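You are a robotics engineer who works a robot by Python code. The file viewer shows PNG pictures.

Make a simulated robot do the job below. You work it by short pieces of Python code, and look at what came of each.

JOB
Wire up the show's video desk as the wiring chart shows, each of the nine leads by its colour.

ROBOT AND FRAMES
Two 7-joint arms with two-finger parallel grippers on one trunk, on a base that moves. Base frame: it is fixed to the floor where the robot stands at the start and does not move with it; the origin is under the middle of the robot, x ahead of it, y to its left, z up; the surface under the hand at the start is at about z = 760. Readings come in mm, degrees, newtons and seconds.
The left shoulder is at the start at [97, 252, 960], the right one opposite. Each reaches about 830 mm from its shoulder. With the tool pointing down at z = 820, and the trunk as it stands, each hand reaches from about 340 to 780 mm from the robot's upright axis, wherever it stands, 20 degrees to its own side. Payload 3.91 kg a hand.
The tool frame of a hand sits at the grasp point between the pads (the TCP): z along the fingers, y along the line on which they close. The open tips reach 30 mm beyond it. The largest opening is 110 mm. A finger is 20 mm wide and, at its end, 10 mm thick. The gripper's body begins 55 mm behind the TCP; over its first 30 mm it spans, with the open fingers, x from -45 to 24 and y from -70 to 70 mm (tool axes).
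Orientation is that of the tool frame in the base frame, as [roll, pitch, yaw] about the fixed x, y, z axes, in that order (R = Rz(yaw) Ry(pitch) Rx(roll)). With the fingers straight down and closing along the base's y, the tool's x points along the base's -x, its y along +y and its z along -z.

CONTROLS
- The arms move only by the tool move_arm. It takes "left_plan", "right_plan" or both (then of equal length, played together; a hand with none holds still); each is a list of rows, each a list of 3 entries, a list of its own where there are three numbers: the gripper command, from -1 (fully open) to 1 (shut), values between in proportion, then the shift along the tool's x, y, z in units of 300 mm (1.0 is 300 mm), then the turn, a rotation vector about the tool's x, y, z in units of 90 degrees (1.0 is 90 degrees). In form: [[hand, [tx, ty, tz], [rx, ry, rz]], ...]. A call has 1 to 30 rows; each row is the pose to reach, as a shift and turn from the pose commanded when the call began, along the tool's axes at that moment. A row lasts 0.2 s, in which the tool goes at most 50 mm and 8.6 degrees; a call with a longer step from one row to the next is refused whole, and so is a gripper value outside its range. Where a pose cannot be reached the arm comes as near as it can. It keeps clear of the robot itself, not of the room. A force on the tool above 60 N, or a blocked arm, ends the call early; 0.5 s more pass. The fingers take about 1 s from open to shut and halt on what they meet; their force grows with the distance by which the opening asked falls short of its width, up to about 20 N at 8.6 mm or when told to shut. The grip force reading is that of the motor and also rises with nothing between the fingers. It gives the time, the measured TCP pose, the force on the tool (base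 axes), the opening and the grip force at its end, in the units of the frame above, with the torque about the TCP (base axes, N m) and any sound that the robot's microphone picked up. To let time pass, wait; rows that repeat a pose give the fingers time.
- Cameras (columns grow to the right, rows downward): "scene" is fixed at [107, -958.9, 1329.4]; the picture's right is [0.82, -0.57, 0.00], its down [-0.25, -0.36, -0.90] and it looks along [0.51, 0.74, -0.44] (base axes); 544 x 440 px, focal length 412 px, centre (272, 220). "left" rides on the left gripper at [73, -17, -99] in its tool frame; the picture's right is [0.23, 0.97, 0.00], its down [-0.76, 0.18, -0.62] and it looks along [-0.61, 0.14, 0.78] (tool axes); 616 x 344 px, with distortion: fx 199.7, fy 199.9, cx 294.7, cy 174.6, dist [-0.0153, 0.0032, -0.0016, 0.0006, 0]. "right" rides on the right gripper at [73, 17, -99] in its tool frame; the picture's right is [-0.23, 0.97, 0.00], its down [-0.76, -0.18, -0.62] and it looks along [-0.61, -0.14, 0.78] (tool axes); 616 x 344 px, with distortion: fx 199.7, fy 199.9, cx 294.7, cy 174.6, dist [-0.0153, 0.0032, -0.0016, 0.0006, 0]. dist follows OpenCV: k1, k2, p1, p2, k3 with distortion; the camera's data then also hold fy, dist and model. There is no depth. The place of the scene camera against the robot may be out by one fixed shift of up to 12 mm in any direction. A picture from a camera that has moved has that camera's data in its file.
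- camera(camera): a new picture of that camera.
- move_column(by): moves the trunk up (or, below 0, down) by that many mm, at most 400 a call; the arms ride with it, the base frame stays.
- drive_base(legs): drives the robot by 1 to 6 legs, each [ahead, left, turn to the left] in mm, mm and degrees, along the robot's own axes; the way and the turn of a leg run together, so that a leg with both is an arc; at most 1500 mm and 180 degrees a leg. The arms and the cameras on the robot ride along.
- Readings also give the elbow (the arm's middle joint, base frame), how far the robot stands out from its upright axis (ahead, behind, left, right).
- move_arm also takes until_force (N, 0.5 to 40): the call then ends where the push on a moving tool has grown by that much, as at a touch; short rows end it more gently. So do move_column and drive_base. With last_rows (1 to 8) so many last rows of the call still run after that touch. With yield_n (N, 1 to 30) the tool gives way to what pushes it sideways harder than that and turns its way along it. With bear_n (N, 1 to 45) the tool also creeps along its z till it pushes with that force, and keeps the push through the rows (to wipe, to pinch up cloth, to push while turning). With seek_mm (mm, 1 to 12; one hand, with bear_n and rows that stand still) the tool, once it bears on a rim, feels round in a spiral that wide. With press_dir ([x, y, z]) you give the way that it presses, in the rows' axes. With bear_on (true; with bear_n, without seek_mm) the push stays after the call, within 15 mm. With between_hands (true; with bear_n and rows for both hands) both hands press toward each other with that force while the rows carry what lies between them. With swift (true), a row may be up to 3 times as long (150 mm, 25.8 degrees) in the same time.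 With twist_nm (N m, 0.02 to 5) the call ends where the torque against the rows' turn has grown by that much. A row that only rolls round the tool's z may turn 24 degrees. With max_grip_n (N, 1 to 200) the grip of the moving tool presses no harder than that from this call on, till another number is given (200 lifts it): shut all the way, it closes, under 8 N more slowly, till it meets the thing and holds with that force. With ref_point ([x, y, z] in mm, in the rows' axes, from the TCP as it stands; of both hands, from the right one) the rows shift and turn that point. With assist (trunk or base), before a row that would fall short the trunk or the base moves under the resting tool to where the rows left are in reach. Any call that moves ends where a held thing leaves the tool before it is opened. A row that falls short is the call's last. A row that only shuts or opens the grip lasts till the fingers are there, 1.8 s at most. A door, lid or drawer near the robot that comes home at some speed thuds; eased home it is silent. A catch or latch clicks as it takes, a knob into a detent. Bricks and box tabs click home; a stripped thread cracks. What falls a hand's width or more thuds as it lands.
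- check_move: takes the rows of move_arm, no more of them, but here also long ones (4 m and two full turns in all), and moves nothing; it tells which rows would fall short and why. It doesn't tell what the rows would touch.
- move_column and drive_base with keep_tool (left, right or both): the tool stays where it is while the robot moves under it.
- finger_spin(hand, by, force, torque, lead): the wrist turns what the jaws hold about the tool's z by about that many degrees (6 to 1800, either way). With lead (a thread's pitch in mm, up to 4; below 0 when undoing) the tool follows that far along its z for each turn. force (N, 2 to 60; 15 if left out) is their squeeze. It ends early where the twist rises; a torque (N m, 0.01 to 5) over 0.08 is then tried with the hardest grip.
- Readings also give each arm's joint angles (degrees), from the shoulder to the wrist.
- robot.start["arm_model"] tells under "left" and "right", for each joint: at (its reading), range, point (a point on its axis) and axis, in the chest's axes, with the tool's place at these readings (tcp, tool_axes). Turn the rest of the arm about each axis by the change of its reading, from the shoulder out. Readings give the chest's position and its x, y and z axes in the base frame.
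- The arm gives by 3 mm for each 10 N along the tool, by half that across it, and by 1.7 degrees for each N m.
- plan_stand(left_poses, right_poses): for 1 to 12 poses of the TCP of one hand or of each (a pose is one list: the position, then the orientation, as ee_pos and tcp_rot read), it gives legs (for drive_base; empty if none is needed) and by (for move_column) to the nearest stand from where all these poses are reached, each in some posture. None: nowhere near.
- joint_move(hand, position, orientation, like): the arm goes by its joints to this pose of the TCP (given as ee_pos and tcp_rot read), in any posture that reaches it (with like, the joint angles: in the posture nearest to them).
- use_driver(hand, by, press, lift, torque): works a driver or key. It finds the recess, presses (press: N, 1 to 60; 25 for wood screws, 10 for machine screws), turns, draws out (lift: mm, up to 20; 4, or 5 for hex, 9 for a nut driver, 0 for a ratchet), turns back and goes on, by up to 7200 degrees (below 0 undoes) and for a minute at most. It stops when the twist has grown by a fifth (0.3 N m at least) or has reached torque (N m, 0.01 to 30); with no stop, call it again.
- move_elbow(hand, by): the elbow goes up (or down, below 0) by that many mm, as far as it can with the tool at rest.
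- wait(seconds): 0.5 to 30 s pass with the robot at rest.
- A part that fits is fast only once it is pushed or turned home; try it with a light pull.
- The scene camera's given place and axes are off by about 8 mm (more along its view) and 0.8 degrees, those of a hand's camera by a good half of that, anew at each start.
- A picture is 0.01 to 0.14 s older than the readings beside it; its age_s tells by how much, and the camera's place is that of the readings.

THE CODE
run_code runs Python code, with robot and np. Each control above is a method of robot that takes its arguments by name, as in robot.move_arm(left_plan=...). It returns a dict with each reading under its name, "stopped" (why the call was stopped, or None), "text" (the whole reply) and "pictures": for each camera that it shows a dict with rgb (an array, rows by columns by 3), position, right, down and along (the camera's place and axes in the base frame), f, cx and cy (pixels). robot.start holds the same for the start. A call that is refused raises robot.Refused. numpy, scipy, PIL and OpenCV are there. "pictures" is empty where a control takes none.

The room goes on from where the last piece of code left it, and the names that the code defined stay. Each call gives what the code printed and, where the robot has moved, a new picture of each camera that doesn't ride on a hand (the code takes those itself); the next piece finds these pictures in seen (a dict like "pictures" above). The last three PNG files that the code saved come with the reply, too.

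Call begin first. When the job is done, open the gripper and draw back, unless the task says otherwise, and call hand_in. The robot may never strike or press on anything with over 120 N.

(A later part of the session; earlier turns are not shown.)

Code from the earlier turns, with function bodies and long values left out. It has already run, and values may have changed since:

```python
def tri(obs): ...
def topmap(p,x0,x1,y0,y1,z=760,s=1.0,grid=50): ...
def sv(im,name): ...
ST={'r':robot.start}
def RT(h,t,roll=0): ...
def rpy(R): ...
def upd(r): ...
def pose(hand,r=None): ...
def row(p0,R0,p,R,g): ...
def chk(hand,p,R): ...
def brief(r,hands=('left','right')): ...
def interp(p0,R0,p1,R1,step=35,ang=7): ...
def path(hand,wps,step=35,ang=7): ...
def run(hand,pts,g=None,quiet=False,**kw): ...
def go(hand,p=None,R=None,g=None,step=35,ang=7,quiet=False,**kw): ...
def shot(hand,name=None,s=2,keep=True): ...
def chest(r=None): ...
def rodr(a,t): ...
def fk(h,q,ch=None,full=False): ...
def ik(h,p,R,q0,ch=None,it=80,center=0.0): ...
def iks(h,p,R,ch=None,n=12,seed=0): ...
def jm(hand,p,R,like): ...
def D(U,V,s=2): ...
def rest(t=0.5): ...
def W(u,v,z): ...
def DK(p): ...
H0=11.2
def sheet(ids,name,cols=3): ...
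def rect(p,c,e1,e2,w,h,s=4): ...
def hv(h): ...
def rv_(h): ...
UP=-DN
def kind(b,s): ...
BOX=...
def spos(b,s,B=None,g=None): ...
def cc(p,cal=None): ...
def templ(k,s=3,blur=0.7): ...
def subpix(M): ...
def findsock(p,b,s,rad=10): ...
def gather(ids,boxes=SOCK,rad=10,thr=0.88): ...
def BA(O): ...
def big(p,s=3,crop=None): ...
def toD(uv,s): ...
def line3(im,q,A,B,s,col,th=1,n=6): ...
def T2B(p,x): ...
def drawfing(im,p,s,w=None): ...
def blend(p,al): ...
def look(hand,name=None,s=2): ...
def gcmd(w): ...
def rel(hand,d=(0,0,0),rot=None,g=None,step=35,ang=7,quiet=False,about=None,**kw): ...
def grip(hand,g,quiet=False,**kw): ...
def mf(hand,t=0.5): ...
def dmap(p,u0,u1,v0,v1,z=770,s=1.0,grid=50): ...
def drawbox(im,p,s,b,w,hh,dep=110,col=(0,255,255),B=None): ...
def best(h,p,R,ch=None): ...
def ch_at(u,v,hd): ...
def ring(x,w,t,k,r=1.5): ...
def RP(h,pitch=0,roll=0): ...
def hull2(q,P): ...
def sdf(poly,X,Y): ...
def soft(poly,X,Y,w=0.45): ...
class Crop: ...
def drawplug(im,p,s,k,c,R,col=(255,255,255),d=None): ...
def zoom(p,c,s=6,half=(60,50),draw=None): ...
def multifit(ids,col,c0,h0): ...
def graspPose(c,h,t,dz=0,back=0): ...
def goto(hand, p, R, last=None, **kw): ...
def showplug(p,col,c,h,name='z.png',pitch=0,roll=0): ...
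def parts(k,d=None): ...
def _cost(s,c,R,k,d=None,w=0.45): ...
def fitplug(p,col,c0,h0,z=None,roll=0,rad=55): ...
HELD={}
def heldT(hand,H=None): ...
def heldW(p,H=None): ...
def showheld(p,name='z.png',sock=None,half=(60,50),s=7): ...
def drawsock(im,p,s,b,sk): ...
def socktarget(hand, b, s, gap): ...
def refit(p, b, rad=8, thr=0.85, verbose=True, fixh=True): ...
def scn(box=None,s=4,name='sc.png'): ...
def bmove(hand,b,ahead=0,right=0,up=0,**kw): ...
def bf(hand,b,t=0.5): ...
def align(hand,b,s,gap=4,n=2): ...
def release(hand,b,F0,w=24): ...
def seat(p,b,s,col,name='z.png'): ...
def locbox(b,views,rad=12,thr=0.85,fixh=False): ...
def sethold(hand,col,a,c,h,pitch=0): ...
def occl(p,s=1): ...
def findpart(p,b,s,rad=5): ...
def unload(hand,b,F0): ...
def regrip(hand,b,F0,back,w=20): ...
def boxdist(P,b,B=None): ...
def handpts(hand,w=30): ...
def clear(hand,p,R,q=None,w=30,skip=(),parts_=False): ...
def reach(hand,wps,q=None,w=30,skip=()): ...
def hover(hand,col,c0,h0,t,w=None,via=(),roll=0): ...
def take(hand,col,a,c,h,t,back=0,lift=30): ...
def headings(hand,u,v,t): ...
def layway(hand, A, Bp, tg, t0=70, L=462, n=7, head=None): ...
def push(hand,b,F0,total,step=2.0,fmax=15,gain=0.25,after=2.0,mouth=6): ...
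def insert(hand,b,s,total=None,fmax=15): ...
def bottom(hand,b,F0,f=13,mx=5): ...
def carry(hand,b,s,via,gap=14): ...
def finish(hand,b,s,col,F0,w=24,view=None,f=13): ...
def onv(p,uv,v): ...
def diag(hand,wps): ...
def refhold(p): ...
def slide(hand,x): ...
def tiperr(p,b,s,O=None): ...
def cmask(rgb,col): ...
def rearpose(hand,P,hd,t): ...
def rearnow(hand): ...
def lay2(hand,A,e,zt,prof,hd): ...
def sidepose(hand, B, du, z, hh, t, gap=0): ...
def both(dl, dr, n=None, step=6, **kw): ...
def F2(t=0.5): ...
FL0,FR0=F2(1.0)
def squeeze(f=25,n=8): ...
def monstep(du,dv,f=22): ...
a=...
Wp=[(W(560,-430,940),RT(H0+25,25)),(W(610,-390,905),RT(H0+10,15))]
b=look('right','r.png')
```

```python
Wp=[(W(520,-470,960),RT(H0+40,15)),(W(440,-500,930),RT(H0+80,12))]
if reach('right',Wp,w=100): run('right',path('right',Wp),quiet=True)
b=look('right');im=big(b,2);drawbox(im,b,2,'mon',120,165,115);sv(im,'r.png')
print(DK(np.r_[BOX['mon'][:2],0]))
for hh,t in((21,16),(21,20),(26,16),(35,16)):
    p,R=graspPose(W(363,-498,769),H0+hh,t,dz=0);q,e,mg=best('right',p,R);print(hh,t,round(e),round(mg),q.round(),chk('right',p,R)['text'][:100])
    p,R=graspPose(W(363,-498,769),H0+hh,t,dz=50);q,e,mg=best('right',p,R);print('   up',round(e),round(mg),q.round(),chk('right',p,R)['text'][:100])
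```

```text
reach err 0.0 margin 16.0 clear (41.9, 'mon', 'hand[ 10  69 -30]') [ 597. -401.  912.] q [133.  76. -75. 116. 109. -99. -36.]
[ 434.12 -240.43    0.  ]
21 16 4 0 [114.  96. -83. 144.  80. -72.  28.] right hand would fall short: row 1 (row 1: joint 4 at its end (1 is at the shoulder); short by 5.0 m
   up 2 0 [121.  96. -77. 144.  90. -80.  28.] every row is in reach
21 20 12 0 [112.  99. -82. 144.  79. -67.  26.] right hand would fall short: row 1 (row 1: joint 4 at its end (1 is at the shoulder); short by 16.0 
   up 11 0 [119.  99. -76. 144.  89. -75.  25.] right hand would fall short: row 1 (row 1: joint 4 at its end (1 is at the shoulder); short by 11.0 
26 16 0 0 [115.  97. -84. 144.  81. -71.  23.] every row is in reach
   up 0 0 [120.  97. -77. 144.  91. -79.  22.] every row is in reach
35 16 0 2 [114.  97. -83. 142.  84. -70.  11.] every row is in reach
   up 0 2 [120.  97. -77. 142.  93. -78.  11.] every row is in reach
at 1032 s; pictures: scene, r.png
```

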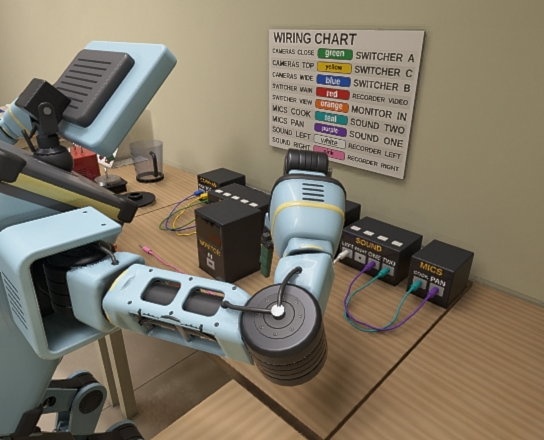

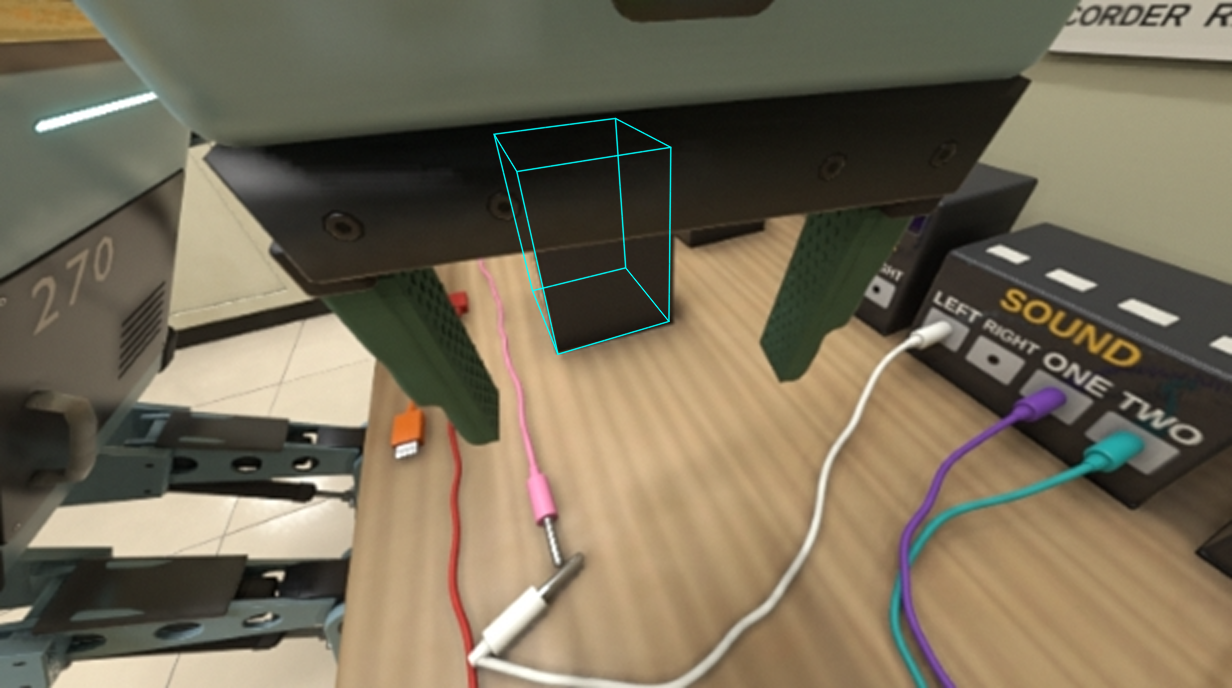

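```python
r=go('left',W(410,160,1000),RT(H0-20,25),quiet=True)
r=go('right',W(440,-560,950),RT(H0+60,15),g=gcmd(22),quiet=True)
r=upd(robot.drive_base(legs=[[0,80,0]]));print(r['robot x, y, heading'],r['stopped'])
a,c,h=hover('right','white',W(363,-498,0),H0+21,18,w=21)
```

```text
[13.0, -60.2, 11.1] None
reach err 0.0 margin 8.1 clear (145.1, 'mon', 'hand[-45  54 -57]') [ 404. -488.  904.] q [107. 108. -79. 136.  86. -63.   9.]
fit [ 364.08 -498.24  769.  ] h 32.8 sc 0.81
reach err 0.0 margin 8.1 clear (158.0, 'mon', 'hand[-45  54 -57]') [ 359. -501.  825.] q [108. 108. -79. 136.  87. -64.   8.]
fit [ 363.6  -498.26  769.  ] h 32.7 sc 0.71
at 1039 s; pictures: scene, z.png
```

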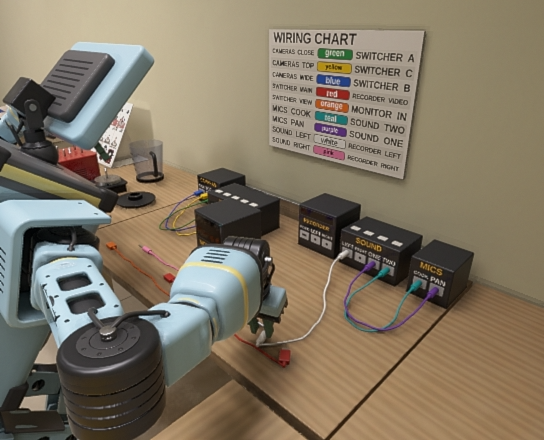

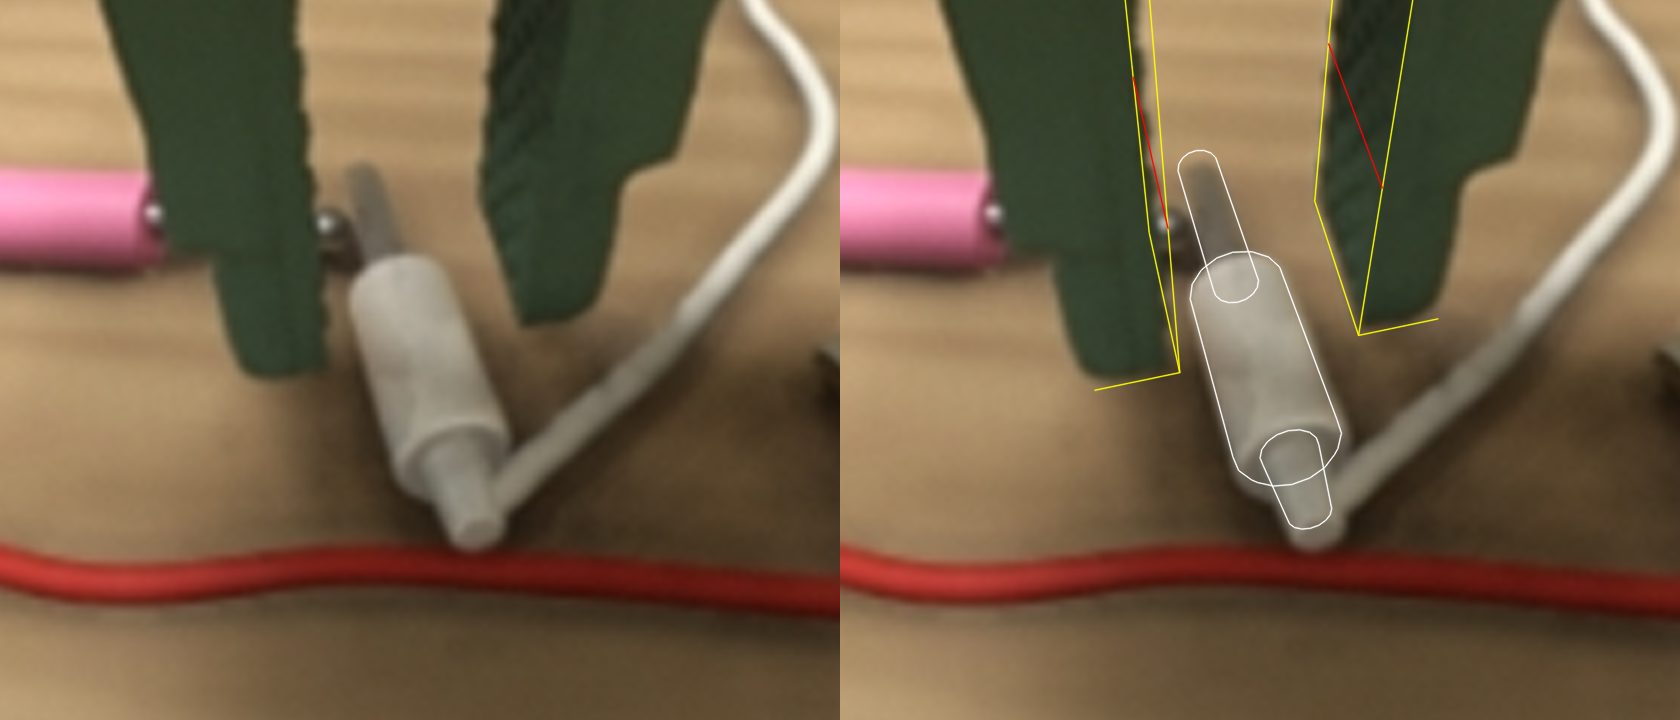

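```python
a=take('right','white',a,c-hv(h)*1.0-rv_(h)*1.5,h,18,lift=25);x=refhold(a);slide('right',x);sv(showheld(a,None),'z0.png')
if 11<ST['r']['right_width']<14:
    a=carry('right','rec','L',[(W(400,-470,900),RT(H0+25,20)),(W(480,-430,990),RT(H0+15,25)),(W(600,-385,950),RT(H0+5,20)),(W(630,-360,880),RT(H0,18))])
```

```text
touch True dz -0.6
in tool [ 0.4  -2.67 24.09] dh -0.3 ahead 7.1
width 12.9
width 12.8
slide in hand -1.2
reach err 0.0 margin 8.3 clear (-5.0, 'mon', 'hand[  79   19 -107]') [ 656. -345.  823.] q [124.  39. -83.  75.  75. -79.  36.]
NOT GOING
at 1044 s; pictures: scene, z.png, z0.png
```

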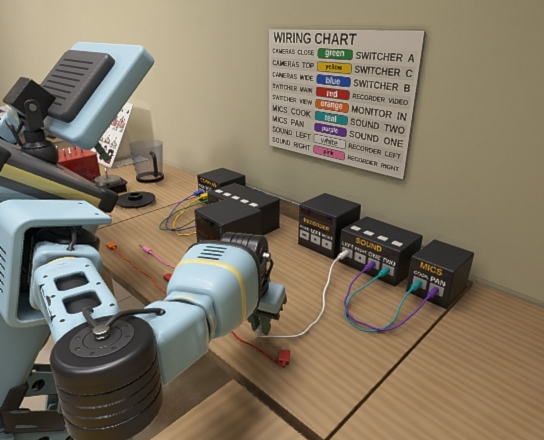

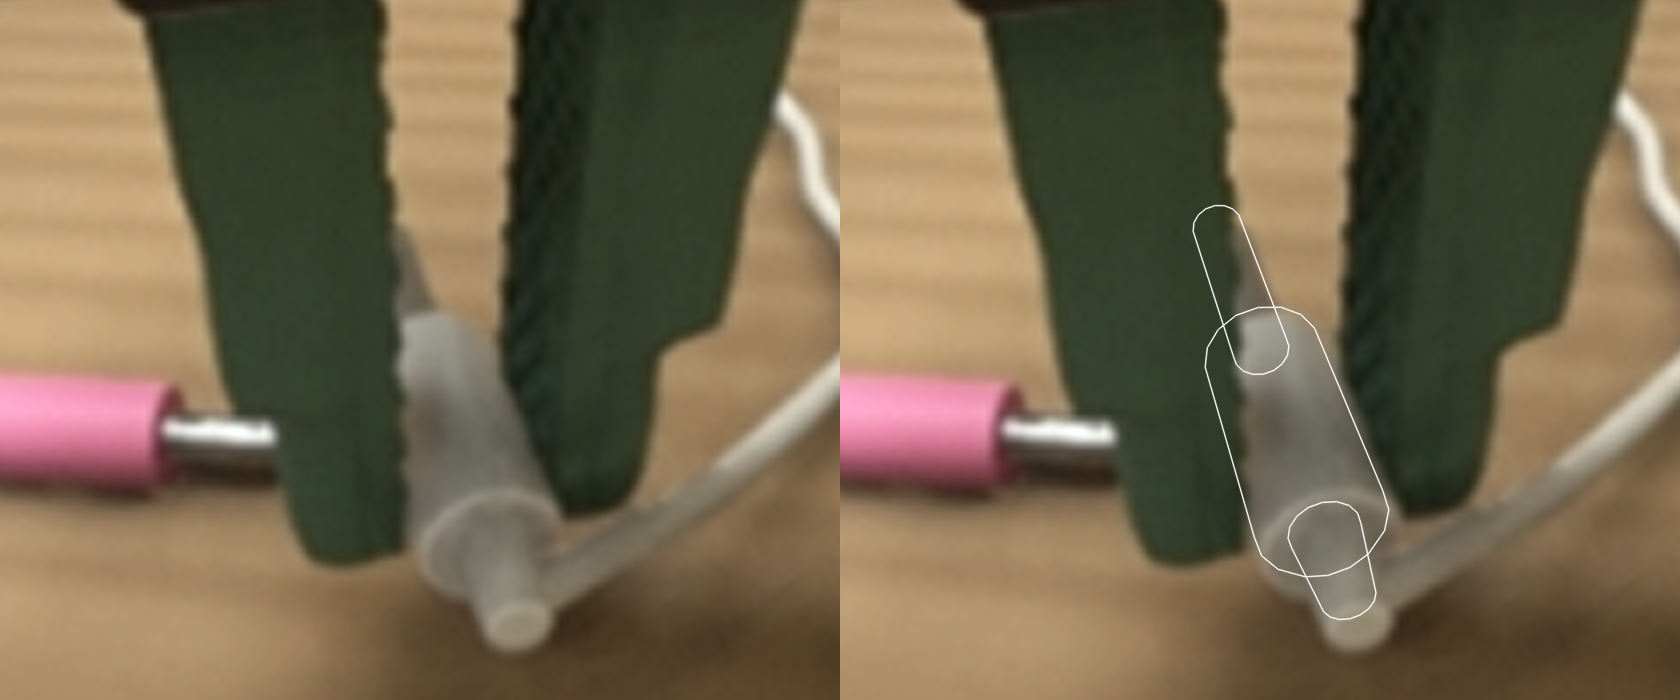

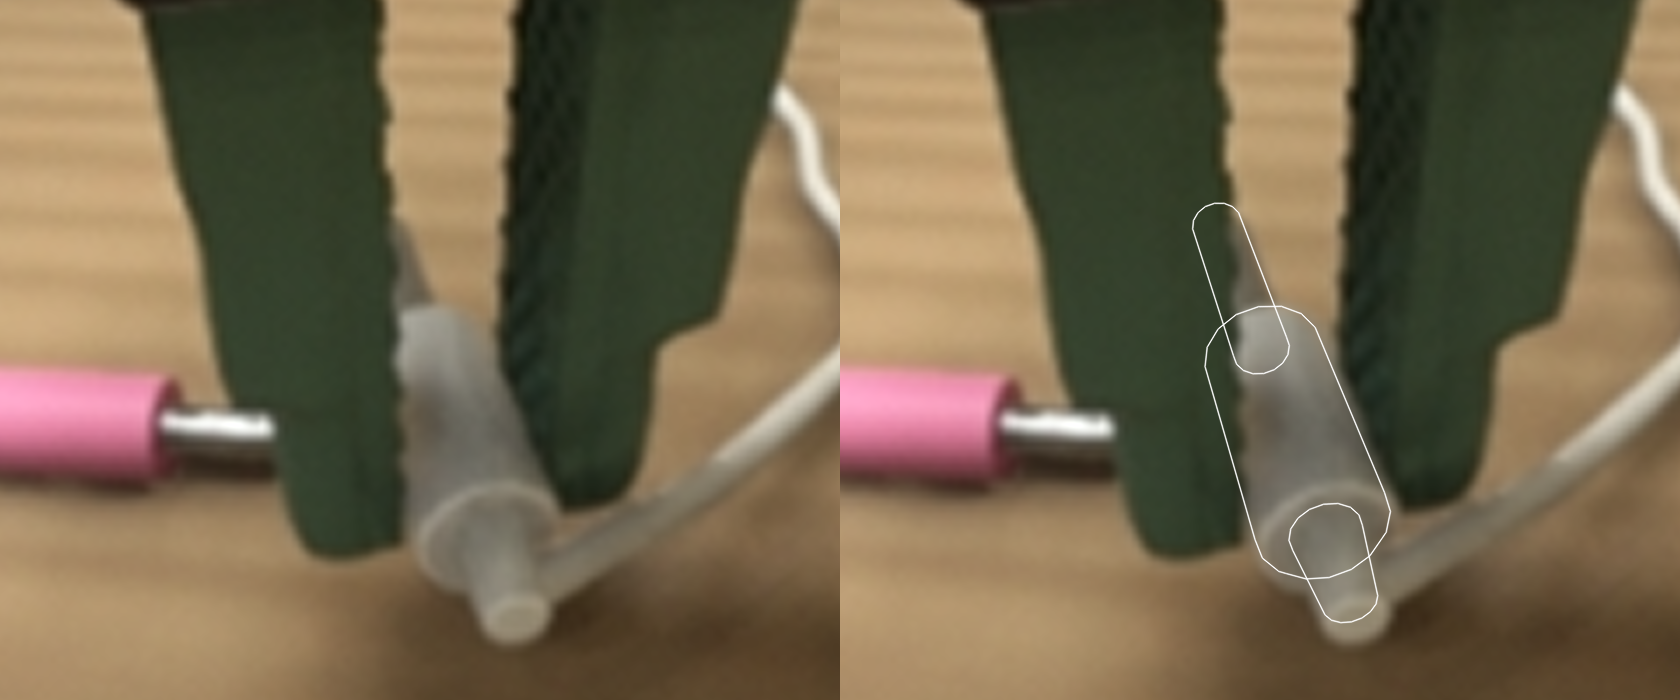

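```python
def heldT(hand,H=None):
    H=H or HELD[hand]; t=np.radians(H['t'])
    ax=np.array([-np.cos(t),0,np.sin(t)]);l=np.array([0,1.,0]);R=np.c_[ax,l,np.cross(ax,l)]
    if 'yaw' in H: R=R@RP(H['yaw'])
    if 'roll' in H: R=R@RP(0,0,-H['roll'])
    return H['c'],R
HELD['right']['roll']=13
a=carry('right','rec','L',[(W(400,-470,900),RT(H0+25,20)),(W(480,-440,990),RT(H0+15,25)),(W(600,-400,950),RT(H0+5,20,8)),(W(630,-375,880),RT(H0,18,13))])
```

```text
reach err 0.0 margin 8.3 clear (3.0, 'rec', 'hand[-45 -18 -57]') [ 695. -350.  822.] q [119.  42. -75.  74.  83. -75.  32.]
(array([15.88, -0.34, -2.81]), array([ 0.1 ,  0.07, -0.08]), 1) width 12.8
at 1053 s; pictures: scene, r.png, z.png
```

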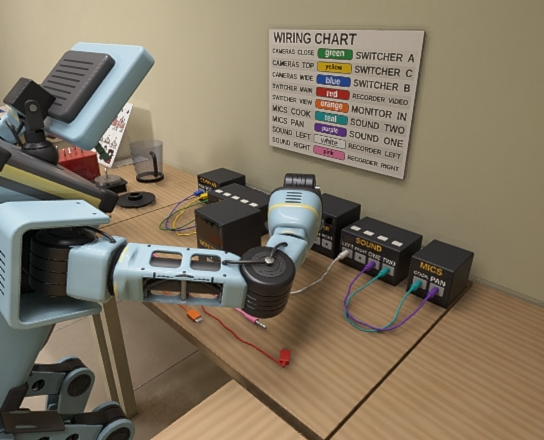

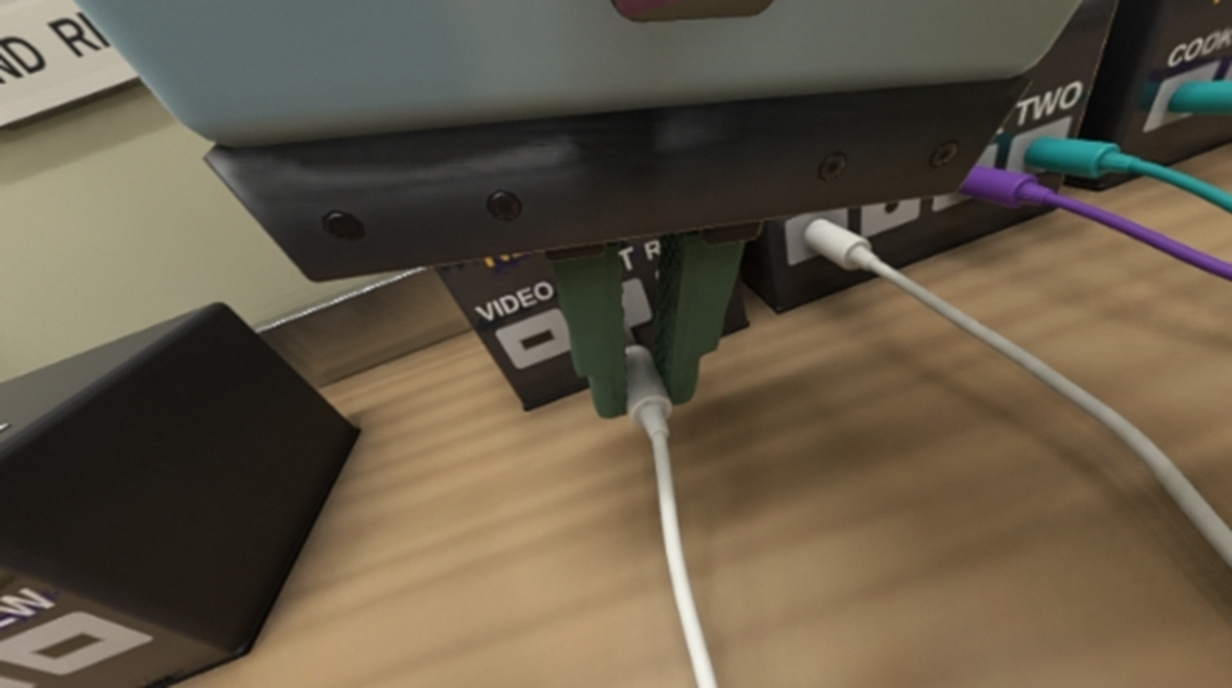

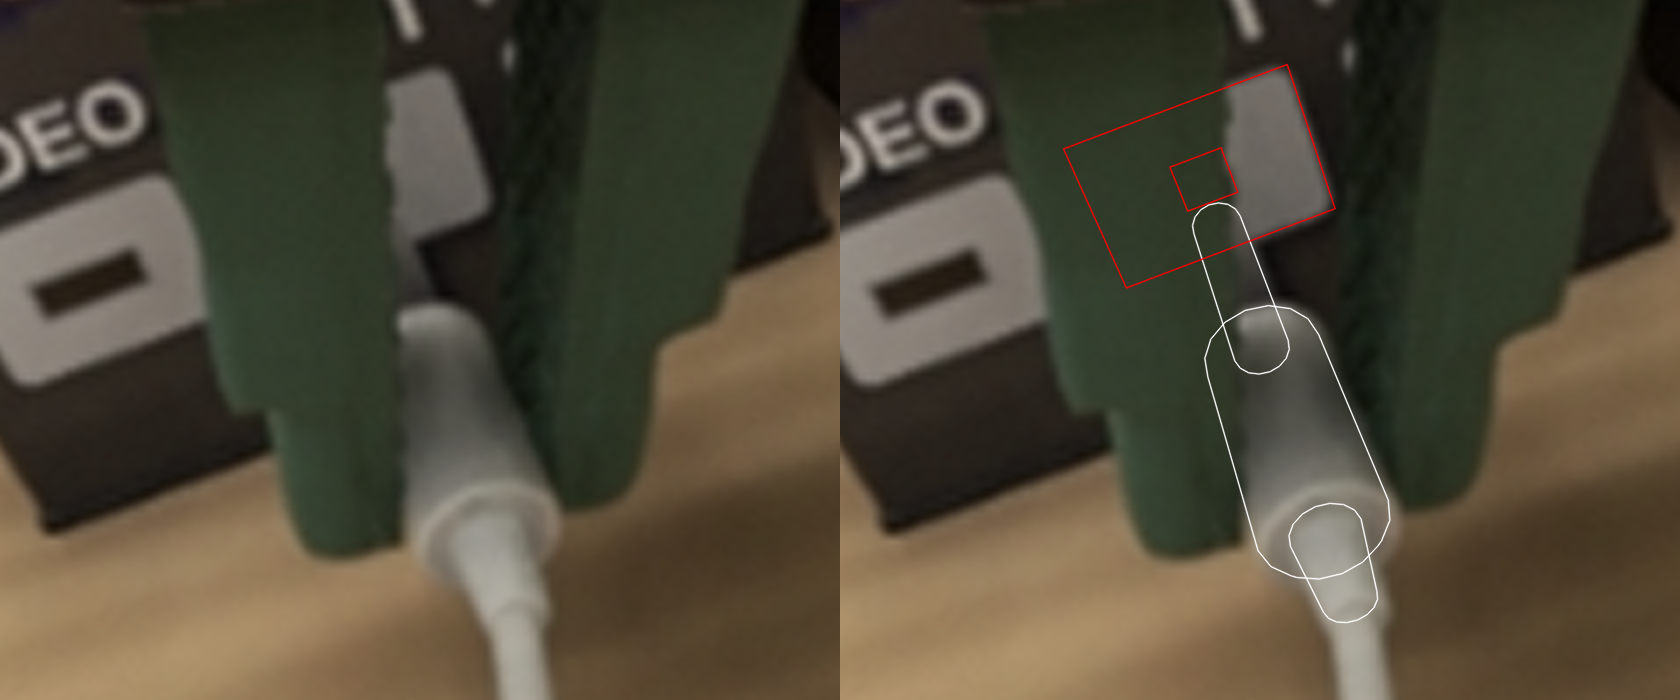

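```python
def align(hand,b,s,gap=4,n=3):
    for k in range(n+1):
        p=look(hand);d,ang,m,tip=tiperr(p,b,s);print('err',d,'ang',ang,'plates',m)
        if k==n or (abs(d[0]-gap)<1.5 and np.abs(d[1:]).max()<0.6): break
        g_=1.0 if k==0 else 0.6
        bmove(hand,b,d[0]-gap,d[1]*g_,d[2]*g_,rot=ang if np.abs(ang).max()>0.5 else None,about=tip,step=8,quiet=True)
    return p,d
ok,F0=insert('right','rec','L',total=17,fmax=13)
```

```text
err [15.88 -0.42 -2.92] ang [ 0.1   0.07 -0.08] plates 1
err [4.16 0.78 1.11] ang [ 0.09 -0.02 -0.11] plates 1
err [3.25 0.12 1.3 ] ang [ 0.04  0.01 -0.1 ] plates 1
err [ 4.39 -0.17 -0.5 ] ang [ 0.11  0.06 -0.09] plates 1
t=1058.8 stopped=stopped in row 5 (right hand): the force on the tool changed by as much as was asked; the commanded pose now lies on the row's line, as far along as the tool got
 right p=[728.0, -212.4, 822.3] rpy=[166.4, 18.6, -172.6] F=[0.3, 1.0, 0.2] T=[-0.02, -0.01, 0.03] w=12.8 gf=20.0 q=[111.9, 44.6, -64.9, 80.9, 77.5, -79.8, 34.3]
 extra: {"right joints allow a turn about the tool's z of": [140.0, -200.0], 'stopped in row 5 (right hand)': "the force on the tool changed by as much as was asked; the commanded pose now lies on the row's line, as far along as the tool got"}
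at mouth (array([-2.16, -0.06, -0.07]), array([ 0.08,  0.02, -0.06]), 1)
2/0.3:(-3.6 0.1 1.7)  4/2.2:(-0.4 0.0 0.9)  6/5.2:(-0.4 0.9 0.4)  8/5.5:(-1.1 0.3 1.6)  10/7.8:(-2.3 0.3 -0.1)  12/9.0:(-3.8 0.0 0.0)  14/11.0:(-2.8 0.5 -0.2)  16/13.1:(-2.9 -1.0 0.2)  17/14.2:(-3.3 -0.8 -0.1)
width 12.8 snap None
tip (array([-17.2 ,   0.14,  -1.11]), array([ 0.15, -0.13, -0.23]), 1)
at 1069 s; pictures: scene, z.png
```

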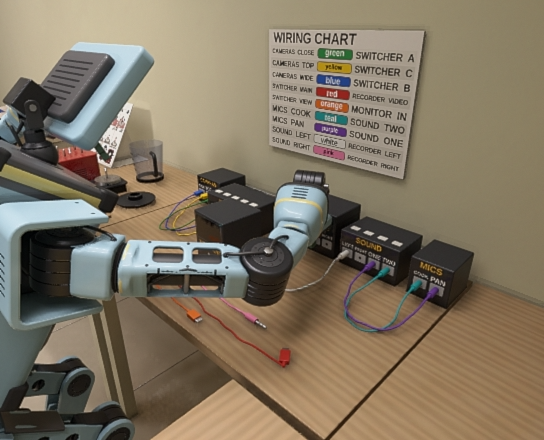

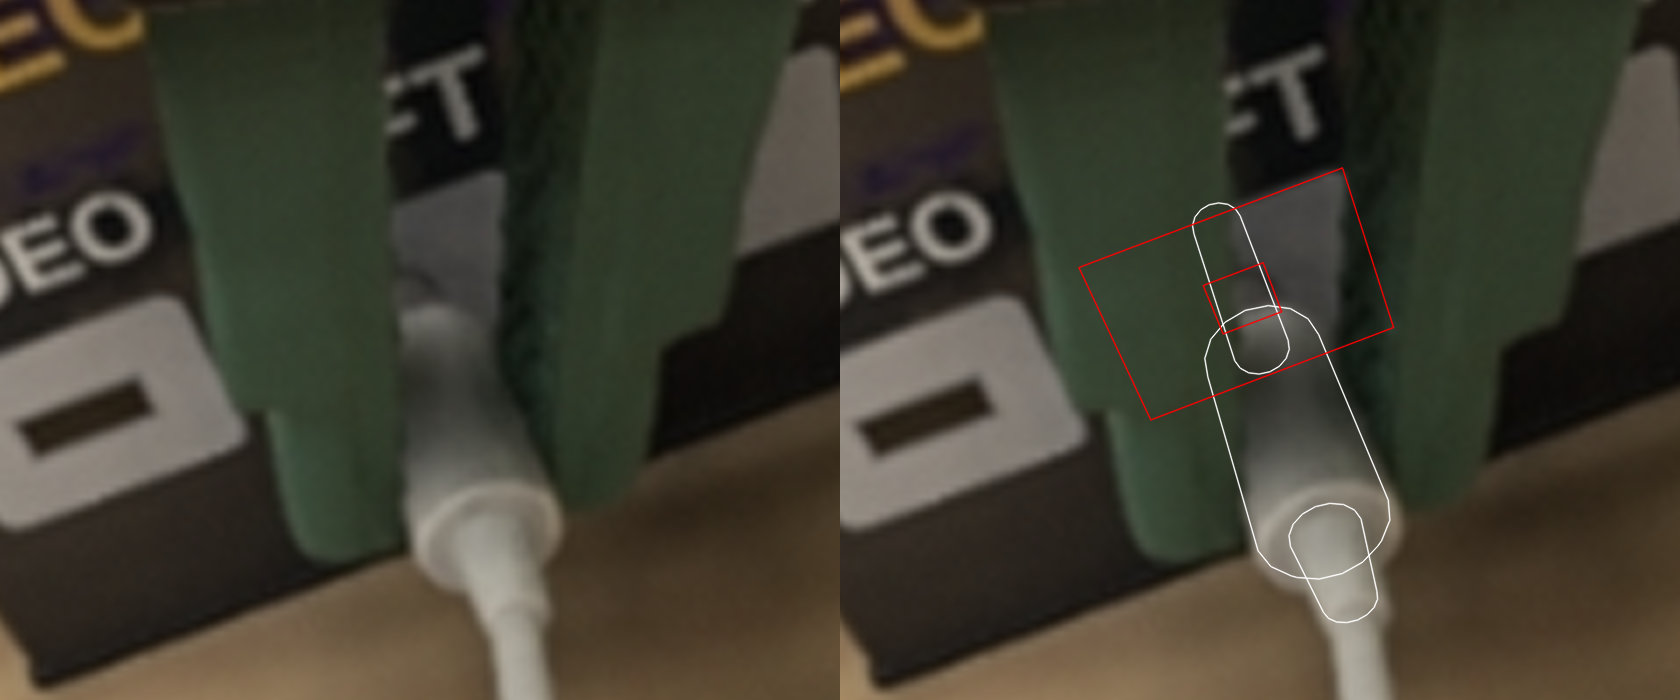

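```python
regrip('right','rec',F0,5,w=20)
a=look('right');print(tiperr(a,'rec','L')[:3])
p,R=socktarget('right','rec','L',-30);print(clear('right',p,R,None,13,skip=('snd',)),clear('right',p,R,None,13,skip=('snd','rec')))
H=handpts('right',13);P=p+H[:,:3]@R.T;print('body',(boxdist(P,'rec')-H[:,3])[H[:,2]<-40].min())
ok=push('right','rec',F0,21,fmax=15,mouth=0)
a=look('right');showheld(a,sock=('rec','L'));print(tiperr(a,'rec','L')[:3])
```

```text
[ 0.    0.42 -0.22]
regripped, width 12.9 [-0.76 -0.17 -0.18]
(array([-16.52,   0.4 ,  -1.  ]), array([ 0.08, -0.01, -0.05]), 1)
(3.0, 'rec', 'hand[-45 -18 -57]') (29.2, 'mon', 'hand[  79   19 -107]')
body 3.0495771250625836
2/0.3:(-6.1 0.7 -0.0)  4/0.3:(-9.1 0.7 1.6)  5/1.4:(-11.0 0.3 0.4)  6/2.6:(-12.3 -0.7 0.7)  7/5.0:(-9.0 0.4 0.4)  8/5.0:(-9.0 0.2 0.2)  10/7.4:(-9.1 -0.3 0.0)  11/8.3:(-8.0 0.1 -0.4)  13/10.1:(-9.4 0.1 -0.3)  14/11.1:(-9.3 0.5 -0.1)['snap']  15/12.4:(-9.1 0.7 -0.1)  16/12.7:(-11.3 0.6 0.0)
width 12.8 snap 14.0
(array([-29.17,   0.31,  -1.05]), array([ 0.33, -0.52, -0.26]), 1)
at 1087 s; pictures: scene, z.png
```

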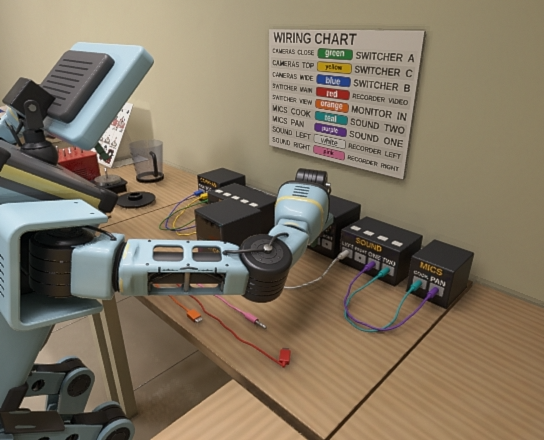

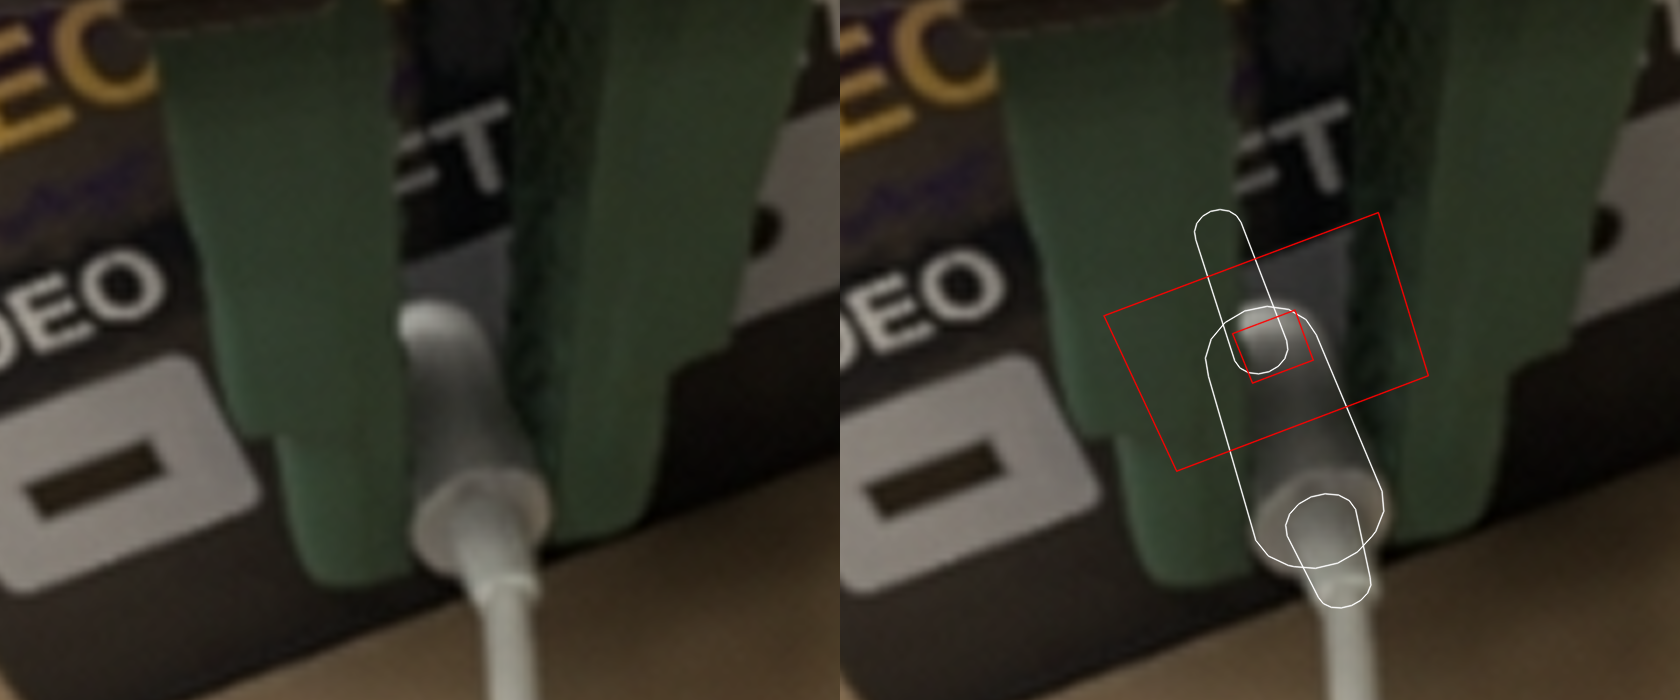

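```python
a=finish('right','rec','L','white',F0,w=24,view=(spos('rec','L')-hv(H0)*80+UP*110+rv_(H0)*40,RT(H0+15,15)));locbox('rec',[a])
Wp=[(W(540,-470,970),RT(H0+40,12)),(W(430,-520,960),RT(H0+85,0))]
if reach('right',Wp,w=100):
    r=run('right',path('right',Wp),g=-1,quiet=True)
    b=look('right');sv(dmap(b,270,720,-680,-200,z=768,s=2.2),'m1.png')
```

```text
bottom ['-11.6', '-12.5', '-14.5']
before opening [-2.36 -1.02 -0.33]
reach err 0.0 margin 19.8 clear (40.4, 'rec', 'hand[-10 -60  27]') [ 660. -362.  893.] q [126.  47. -70.  82.  82. -95.  19.]
rec face [ 721.48 -344.  ] h 11.6 n 2 res 0.08 | from start [-0.52  1.92] 2.0 mm 0.4 deg
reach err 0.0 margin 0.3 clear (55.8, 'mon', 'hand[ 10  69 -30]') [ 629. -394.  917.] q [ 143.   79.  -79.  107.  102. -115.  -54.]
at 1100 s; pictures: scene, r.png, z.png, m1.png
```

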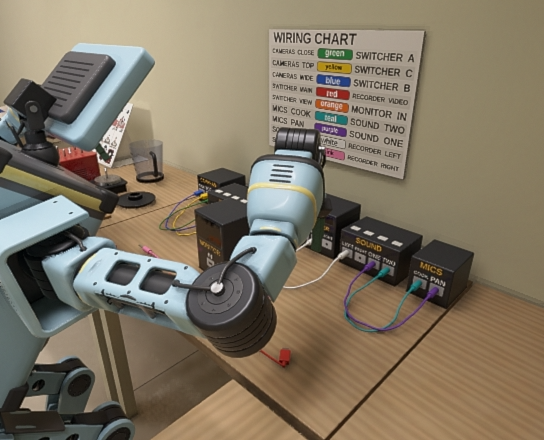

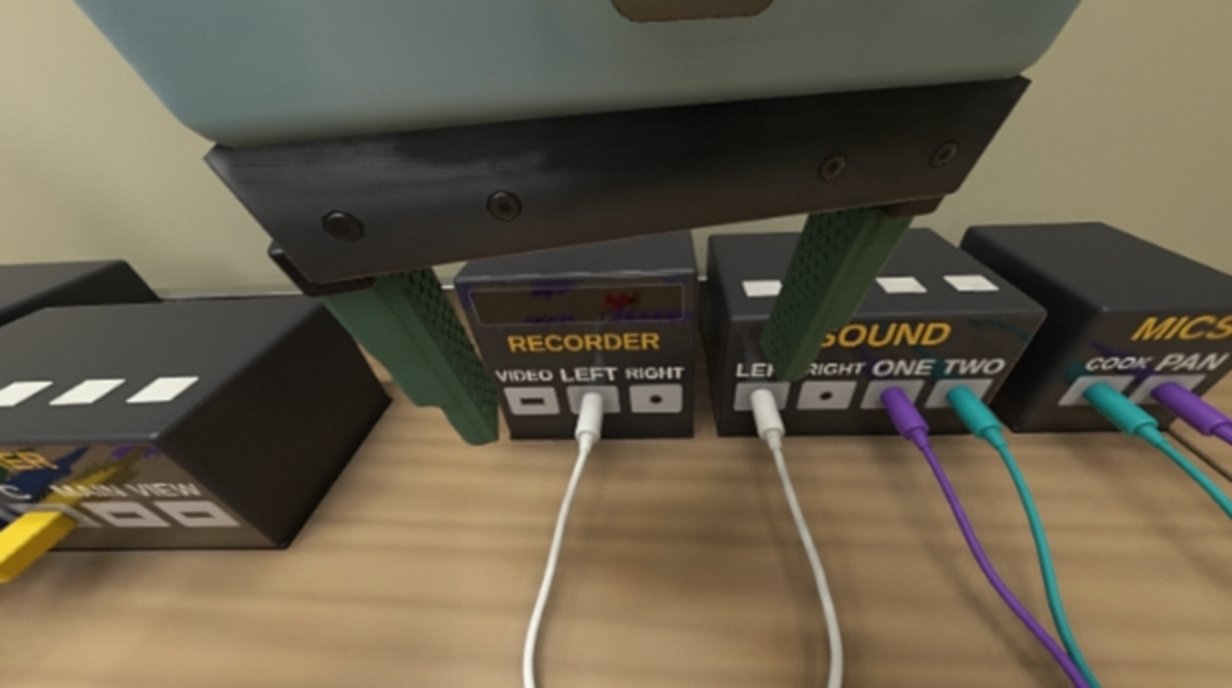

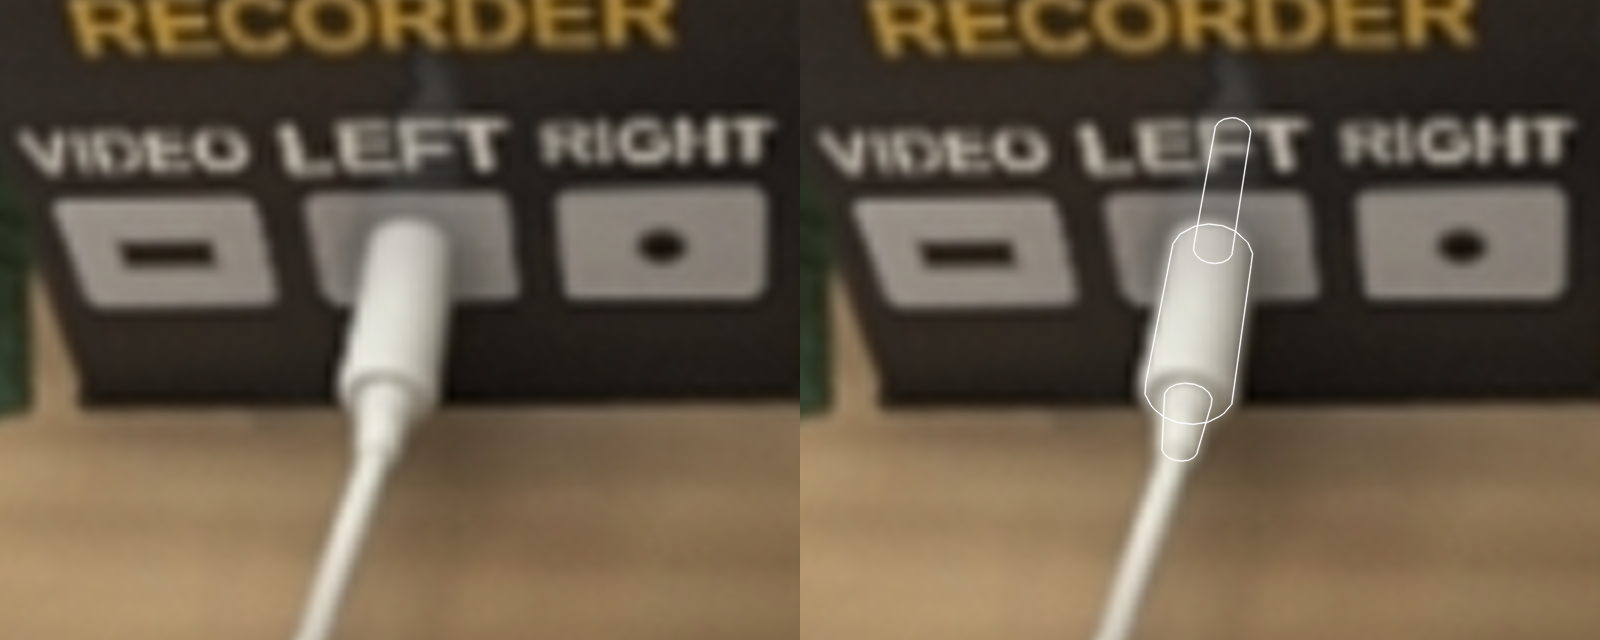

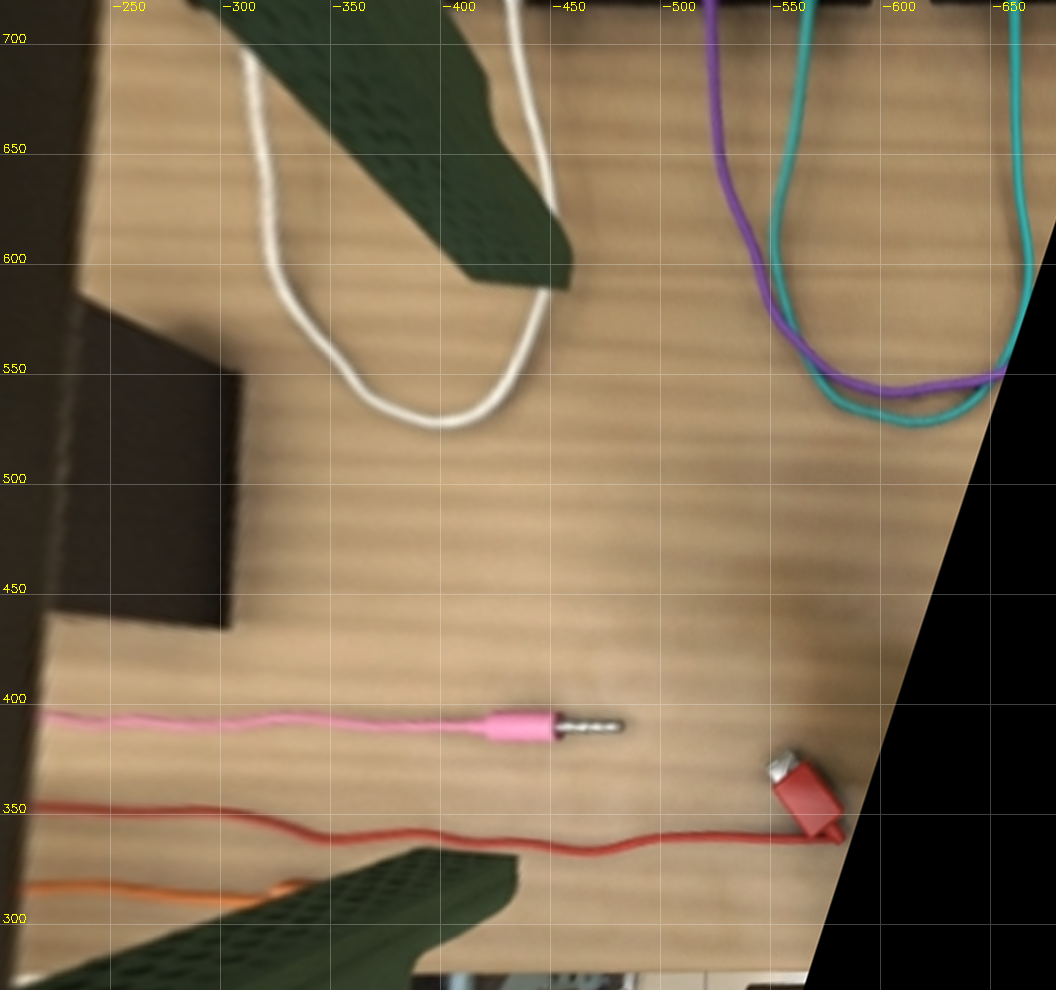

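```python
BOX['mon']=np.r_[W(437,-244,0)[:2],H0-2]
a,c,h=hover('right','pink',W(390,-438,0),H0-90,17,w=24,via=[(W(450,-520,960),RT(H0+10,12)),(W(410,-480,920),RT(H0-60,15))])
```

```text
reach err 0.0 margin 0.2 clear (1.6, 'mon', 'hand[  79   19 -107]') [ 390. -432.  842.] q [ 129.   74.  -95.  134.   80. -102.  149.]
NOT GOING
at 1100 s; pictures: none, as the robot has not moved
```

```python
cP=W(390,-438,769);hb=H0-81
p,R=graspPose(cP,hb,17,dz=45)
Wp=[(W(450,-520,960),RT(H0+10,12)),(W(405,-490,910),RT(H0-60,15)),(p,R)]
if reach('right',Wp+[graspPose(cP,hb,17)],w=26):
    r=run('right',path('right',Wp),g=gcmd(26))
    a=look('right','r.png');c,h,sc=fitplug(a,'pink',cP,H0-90);print(DK(c),h-H0,sc)
    p,R=graspPose(c,hb,17,dz=15)
    if sc>0.5 and reach('right',[(p,R),graspPose(c,hb,17)],w=26):
        r=goto('right',p,R,a,step=15,quiet=True)
        a=look('right');c,h,sc=fitplug(a,'pink',c,h);print(DK(c),h-H0,sc);showplug(a,'pink',c,h)
```

```text
reach err 0.0 margin 0.2 clear (16.1, 'mon', 'hand[  79   19 -107]') [ 389. -432.  837.] q [ 126.   76.  -92.  136.   77. -102.  141.]
t=1105.2 stopped=None
 right p=[464.9, -349.1, 835.7] rpy=[179.9, 17.3, 110.2] F=[-0.8, -0.6, 0.1] T=[-0.02, -0.01, 0.05] w=26.0 gf=0.1 q=[116.1, 74.8, -71.9, 135.8, 82.5, -111.0, 139.2]
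 extra: {"right joints allow a turn about the tool's z of": [30.0, -310.0]}
[ 390.2  -437.51  769.  ] -90.64090041824143 0.9733820196291091
reach err 0.0 margin 6.3 clear (15.7, 'mon', 'hand[  79   19 -107]') [ 389. -432.  807.] q [ 116.   75.  -81.  136.   76. -104.  140.]
[ 390.41 -435.27  769.  ] -90.04196923146871 0.8584606708148503
at 1107 s; pictures: scene, r.png, z.png
```

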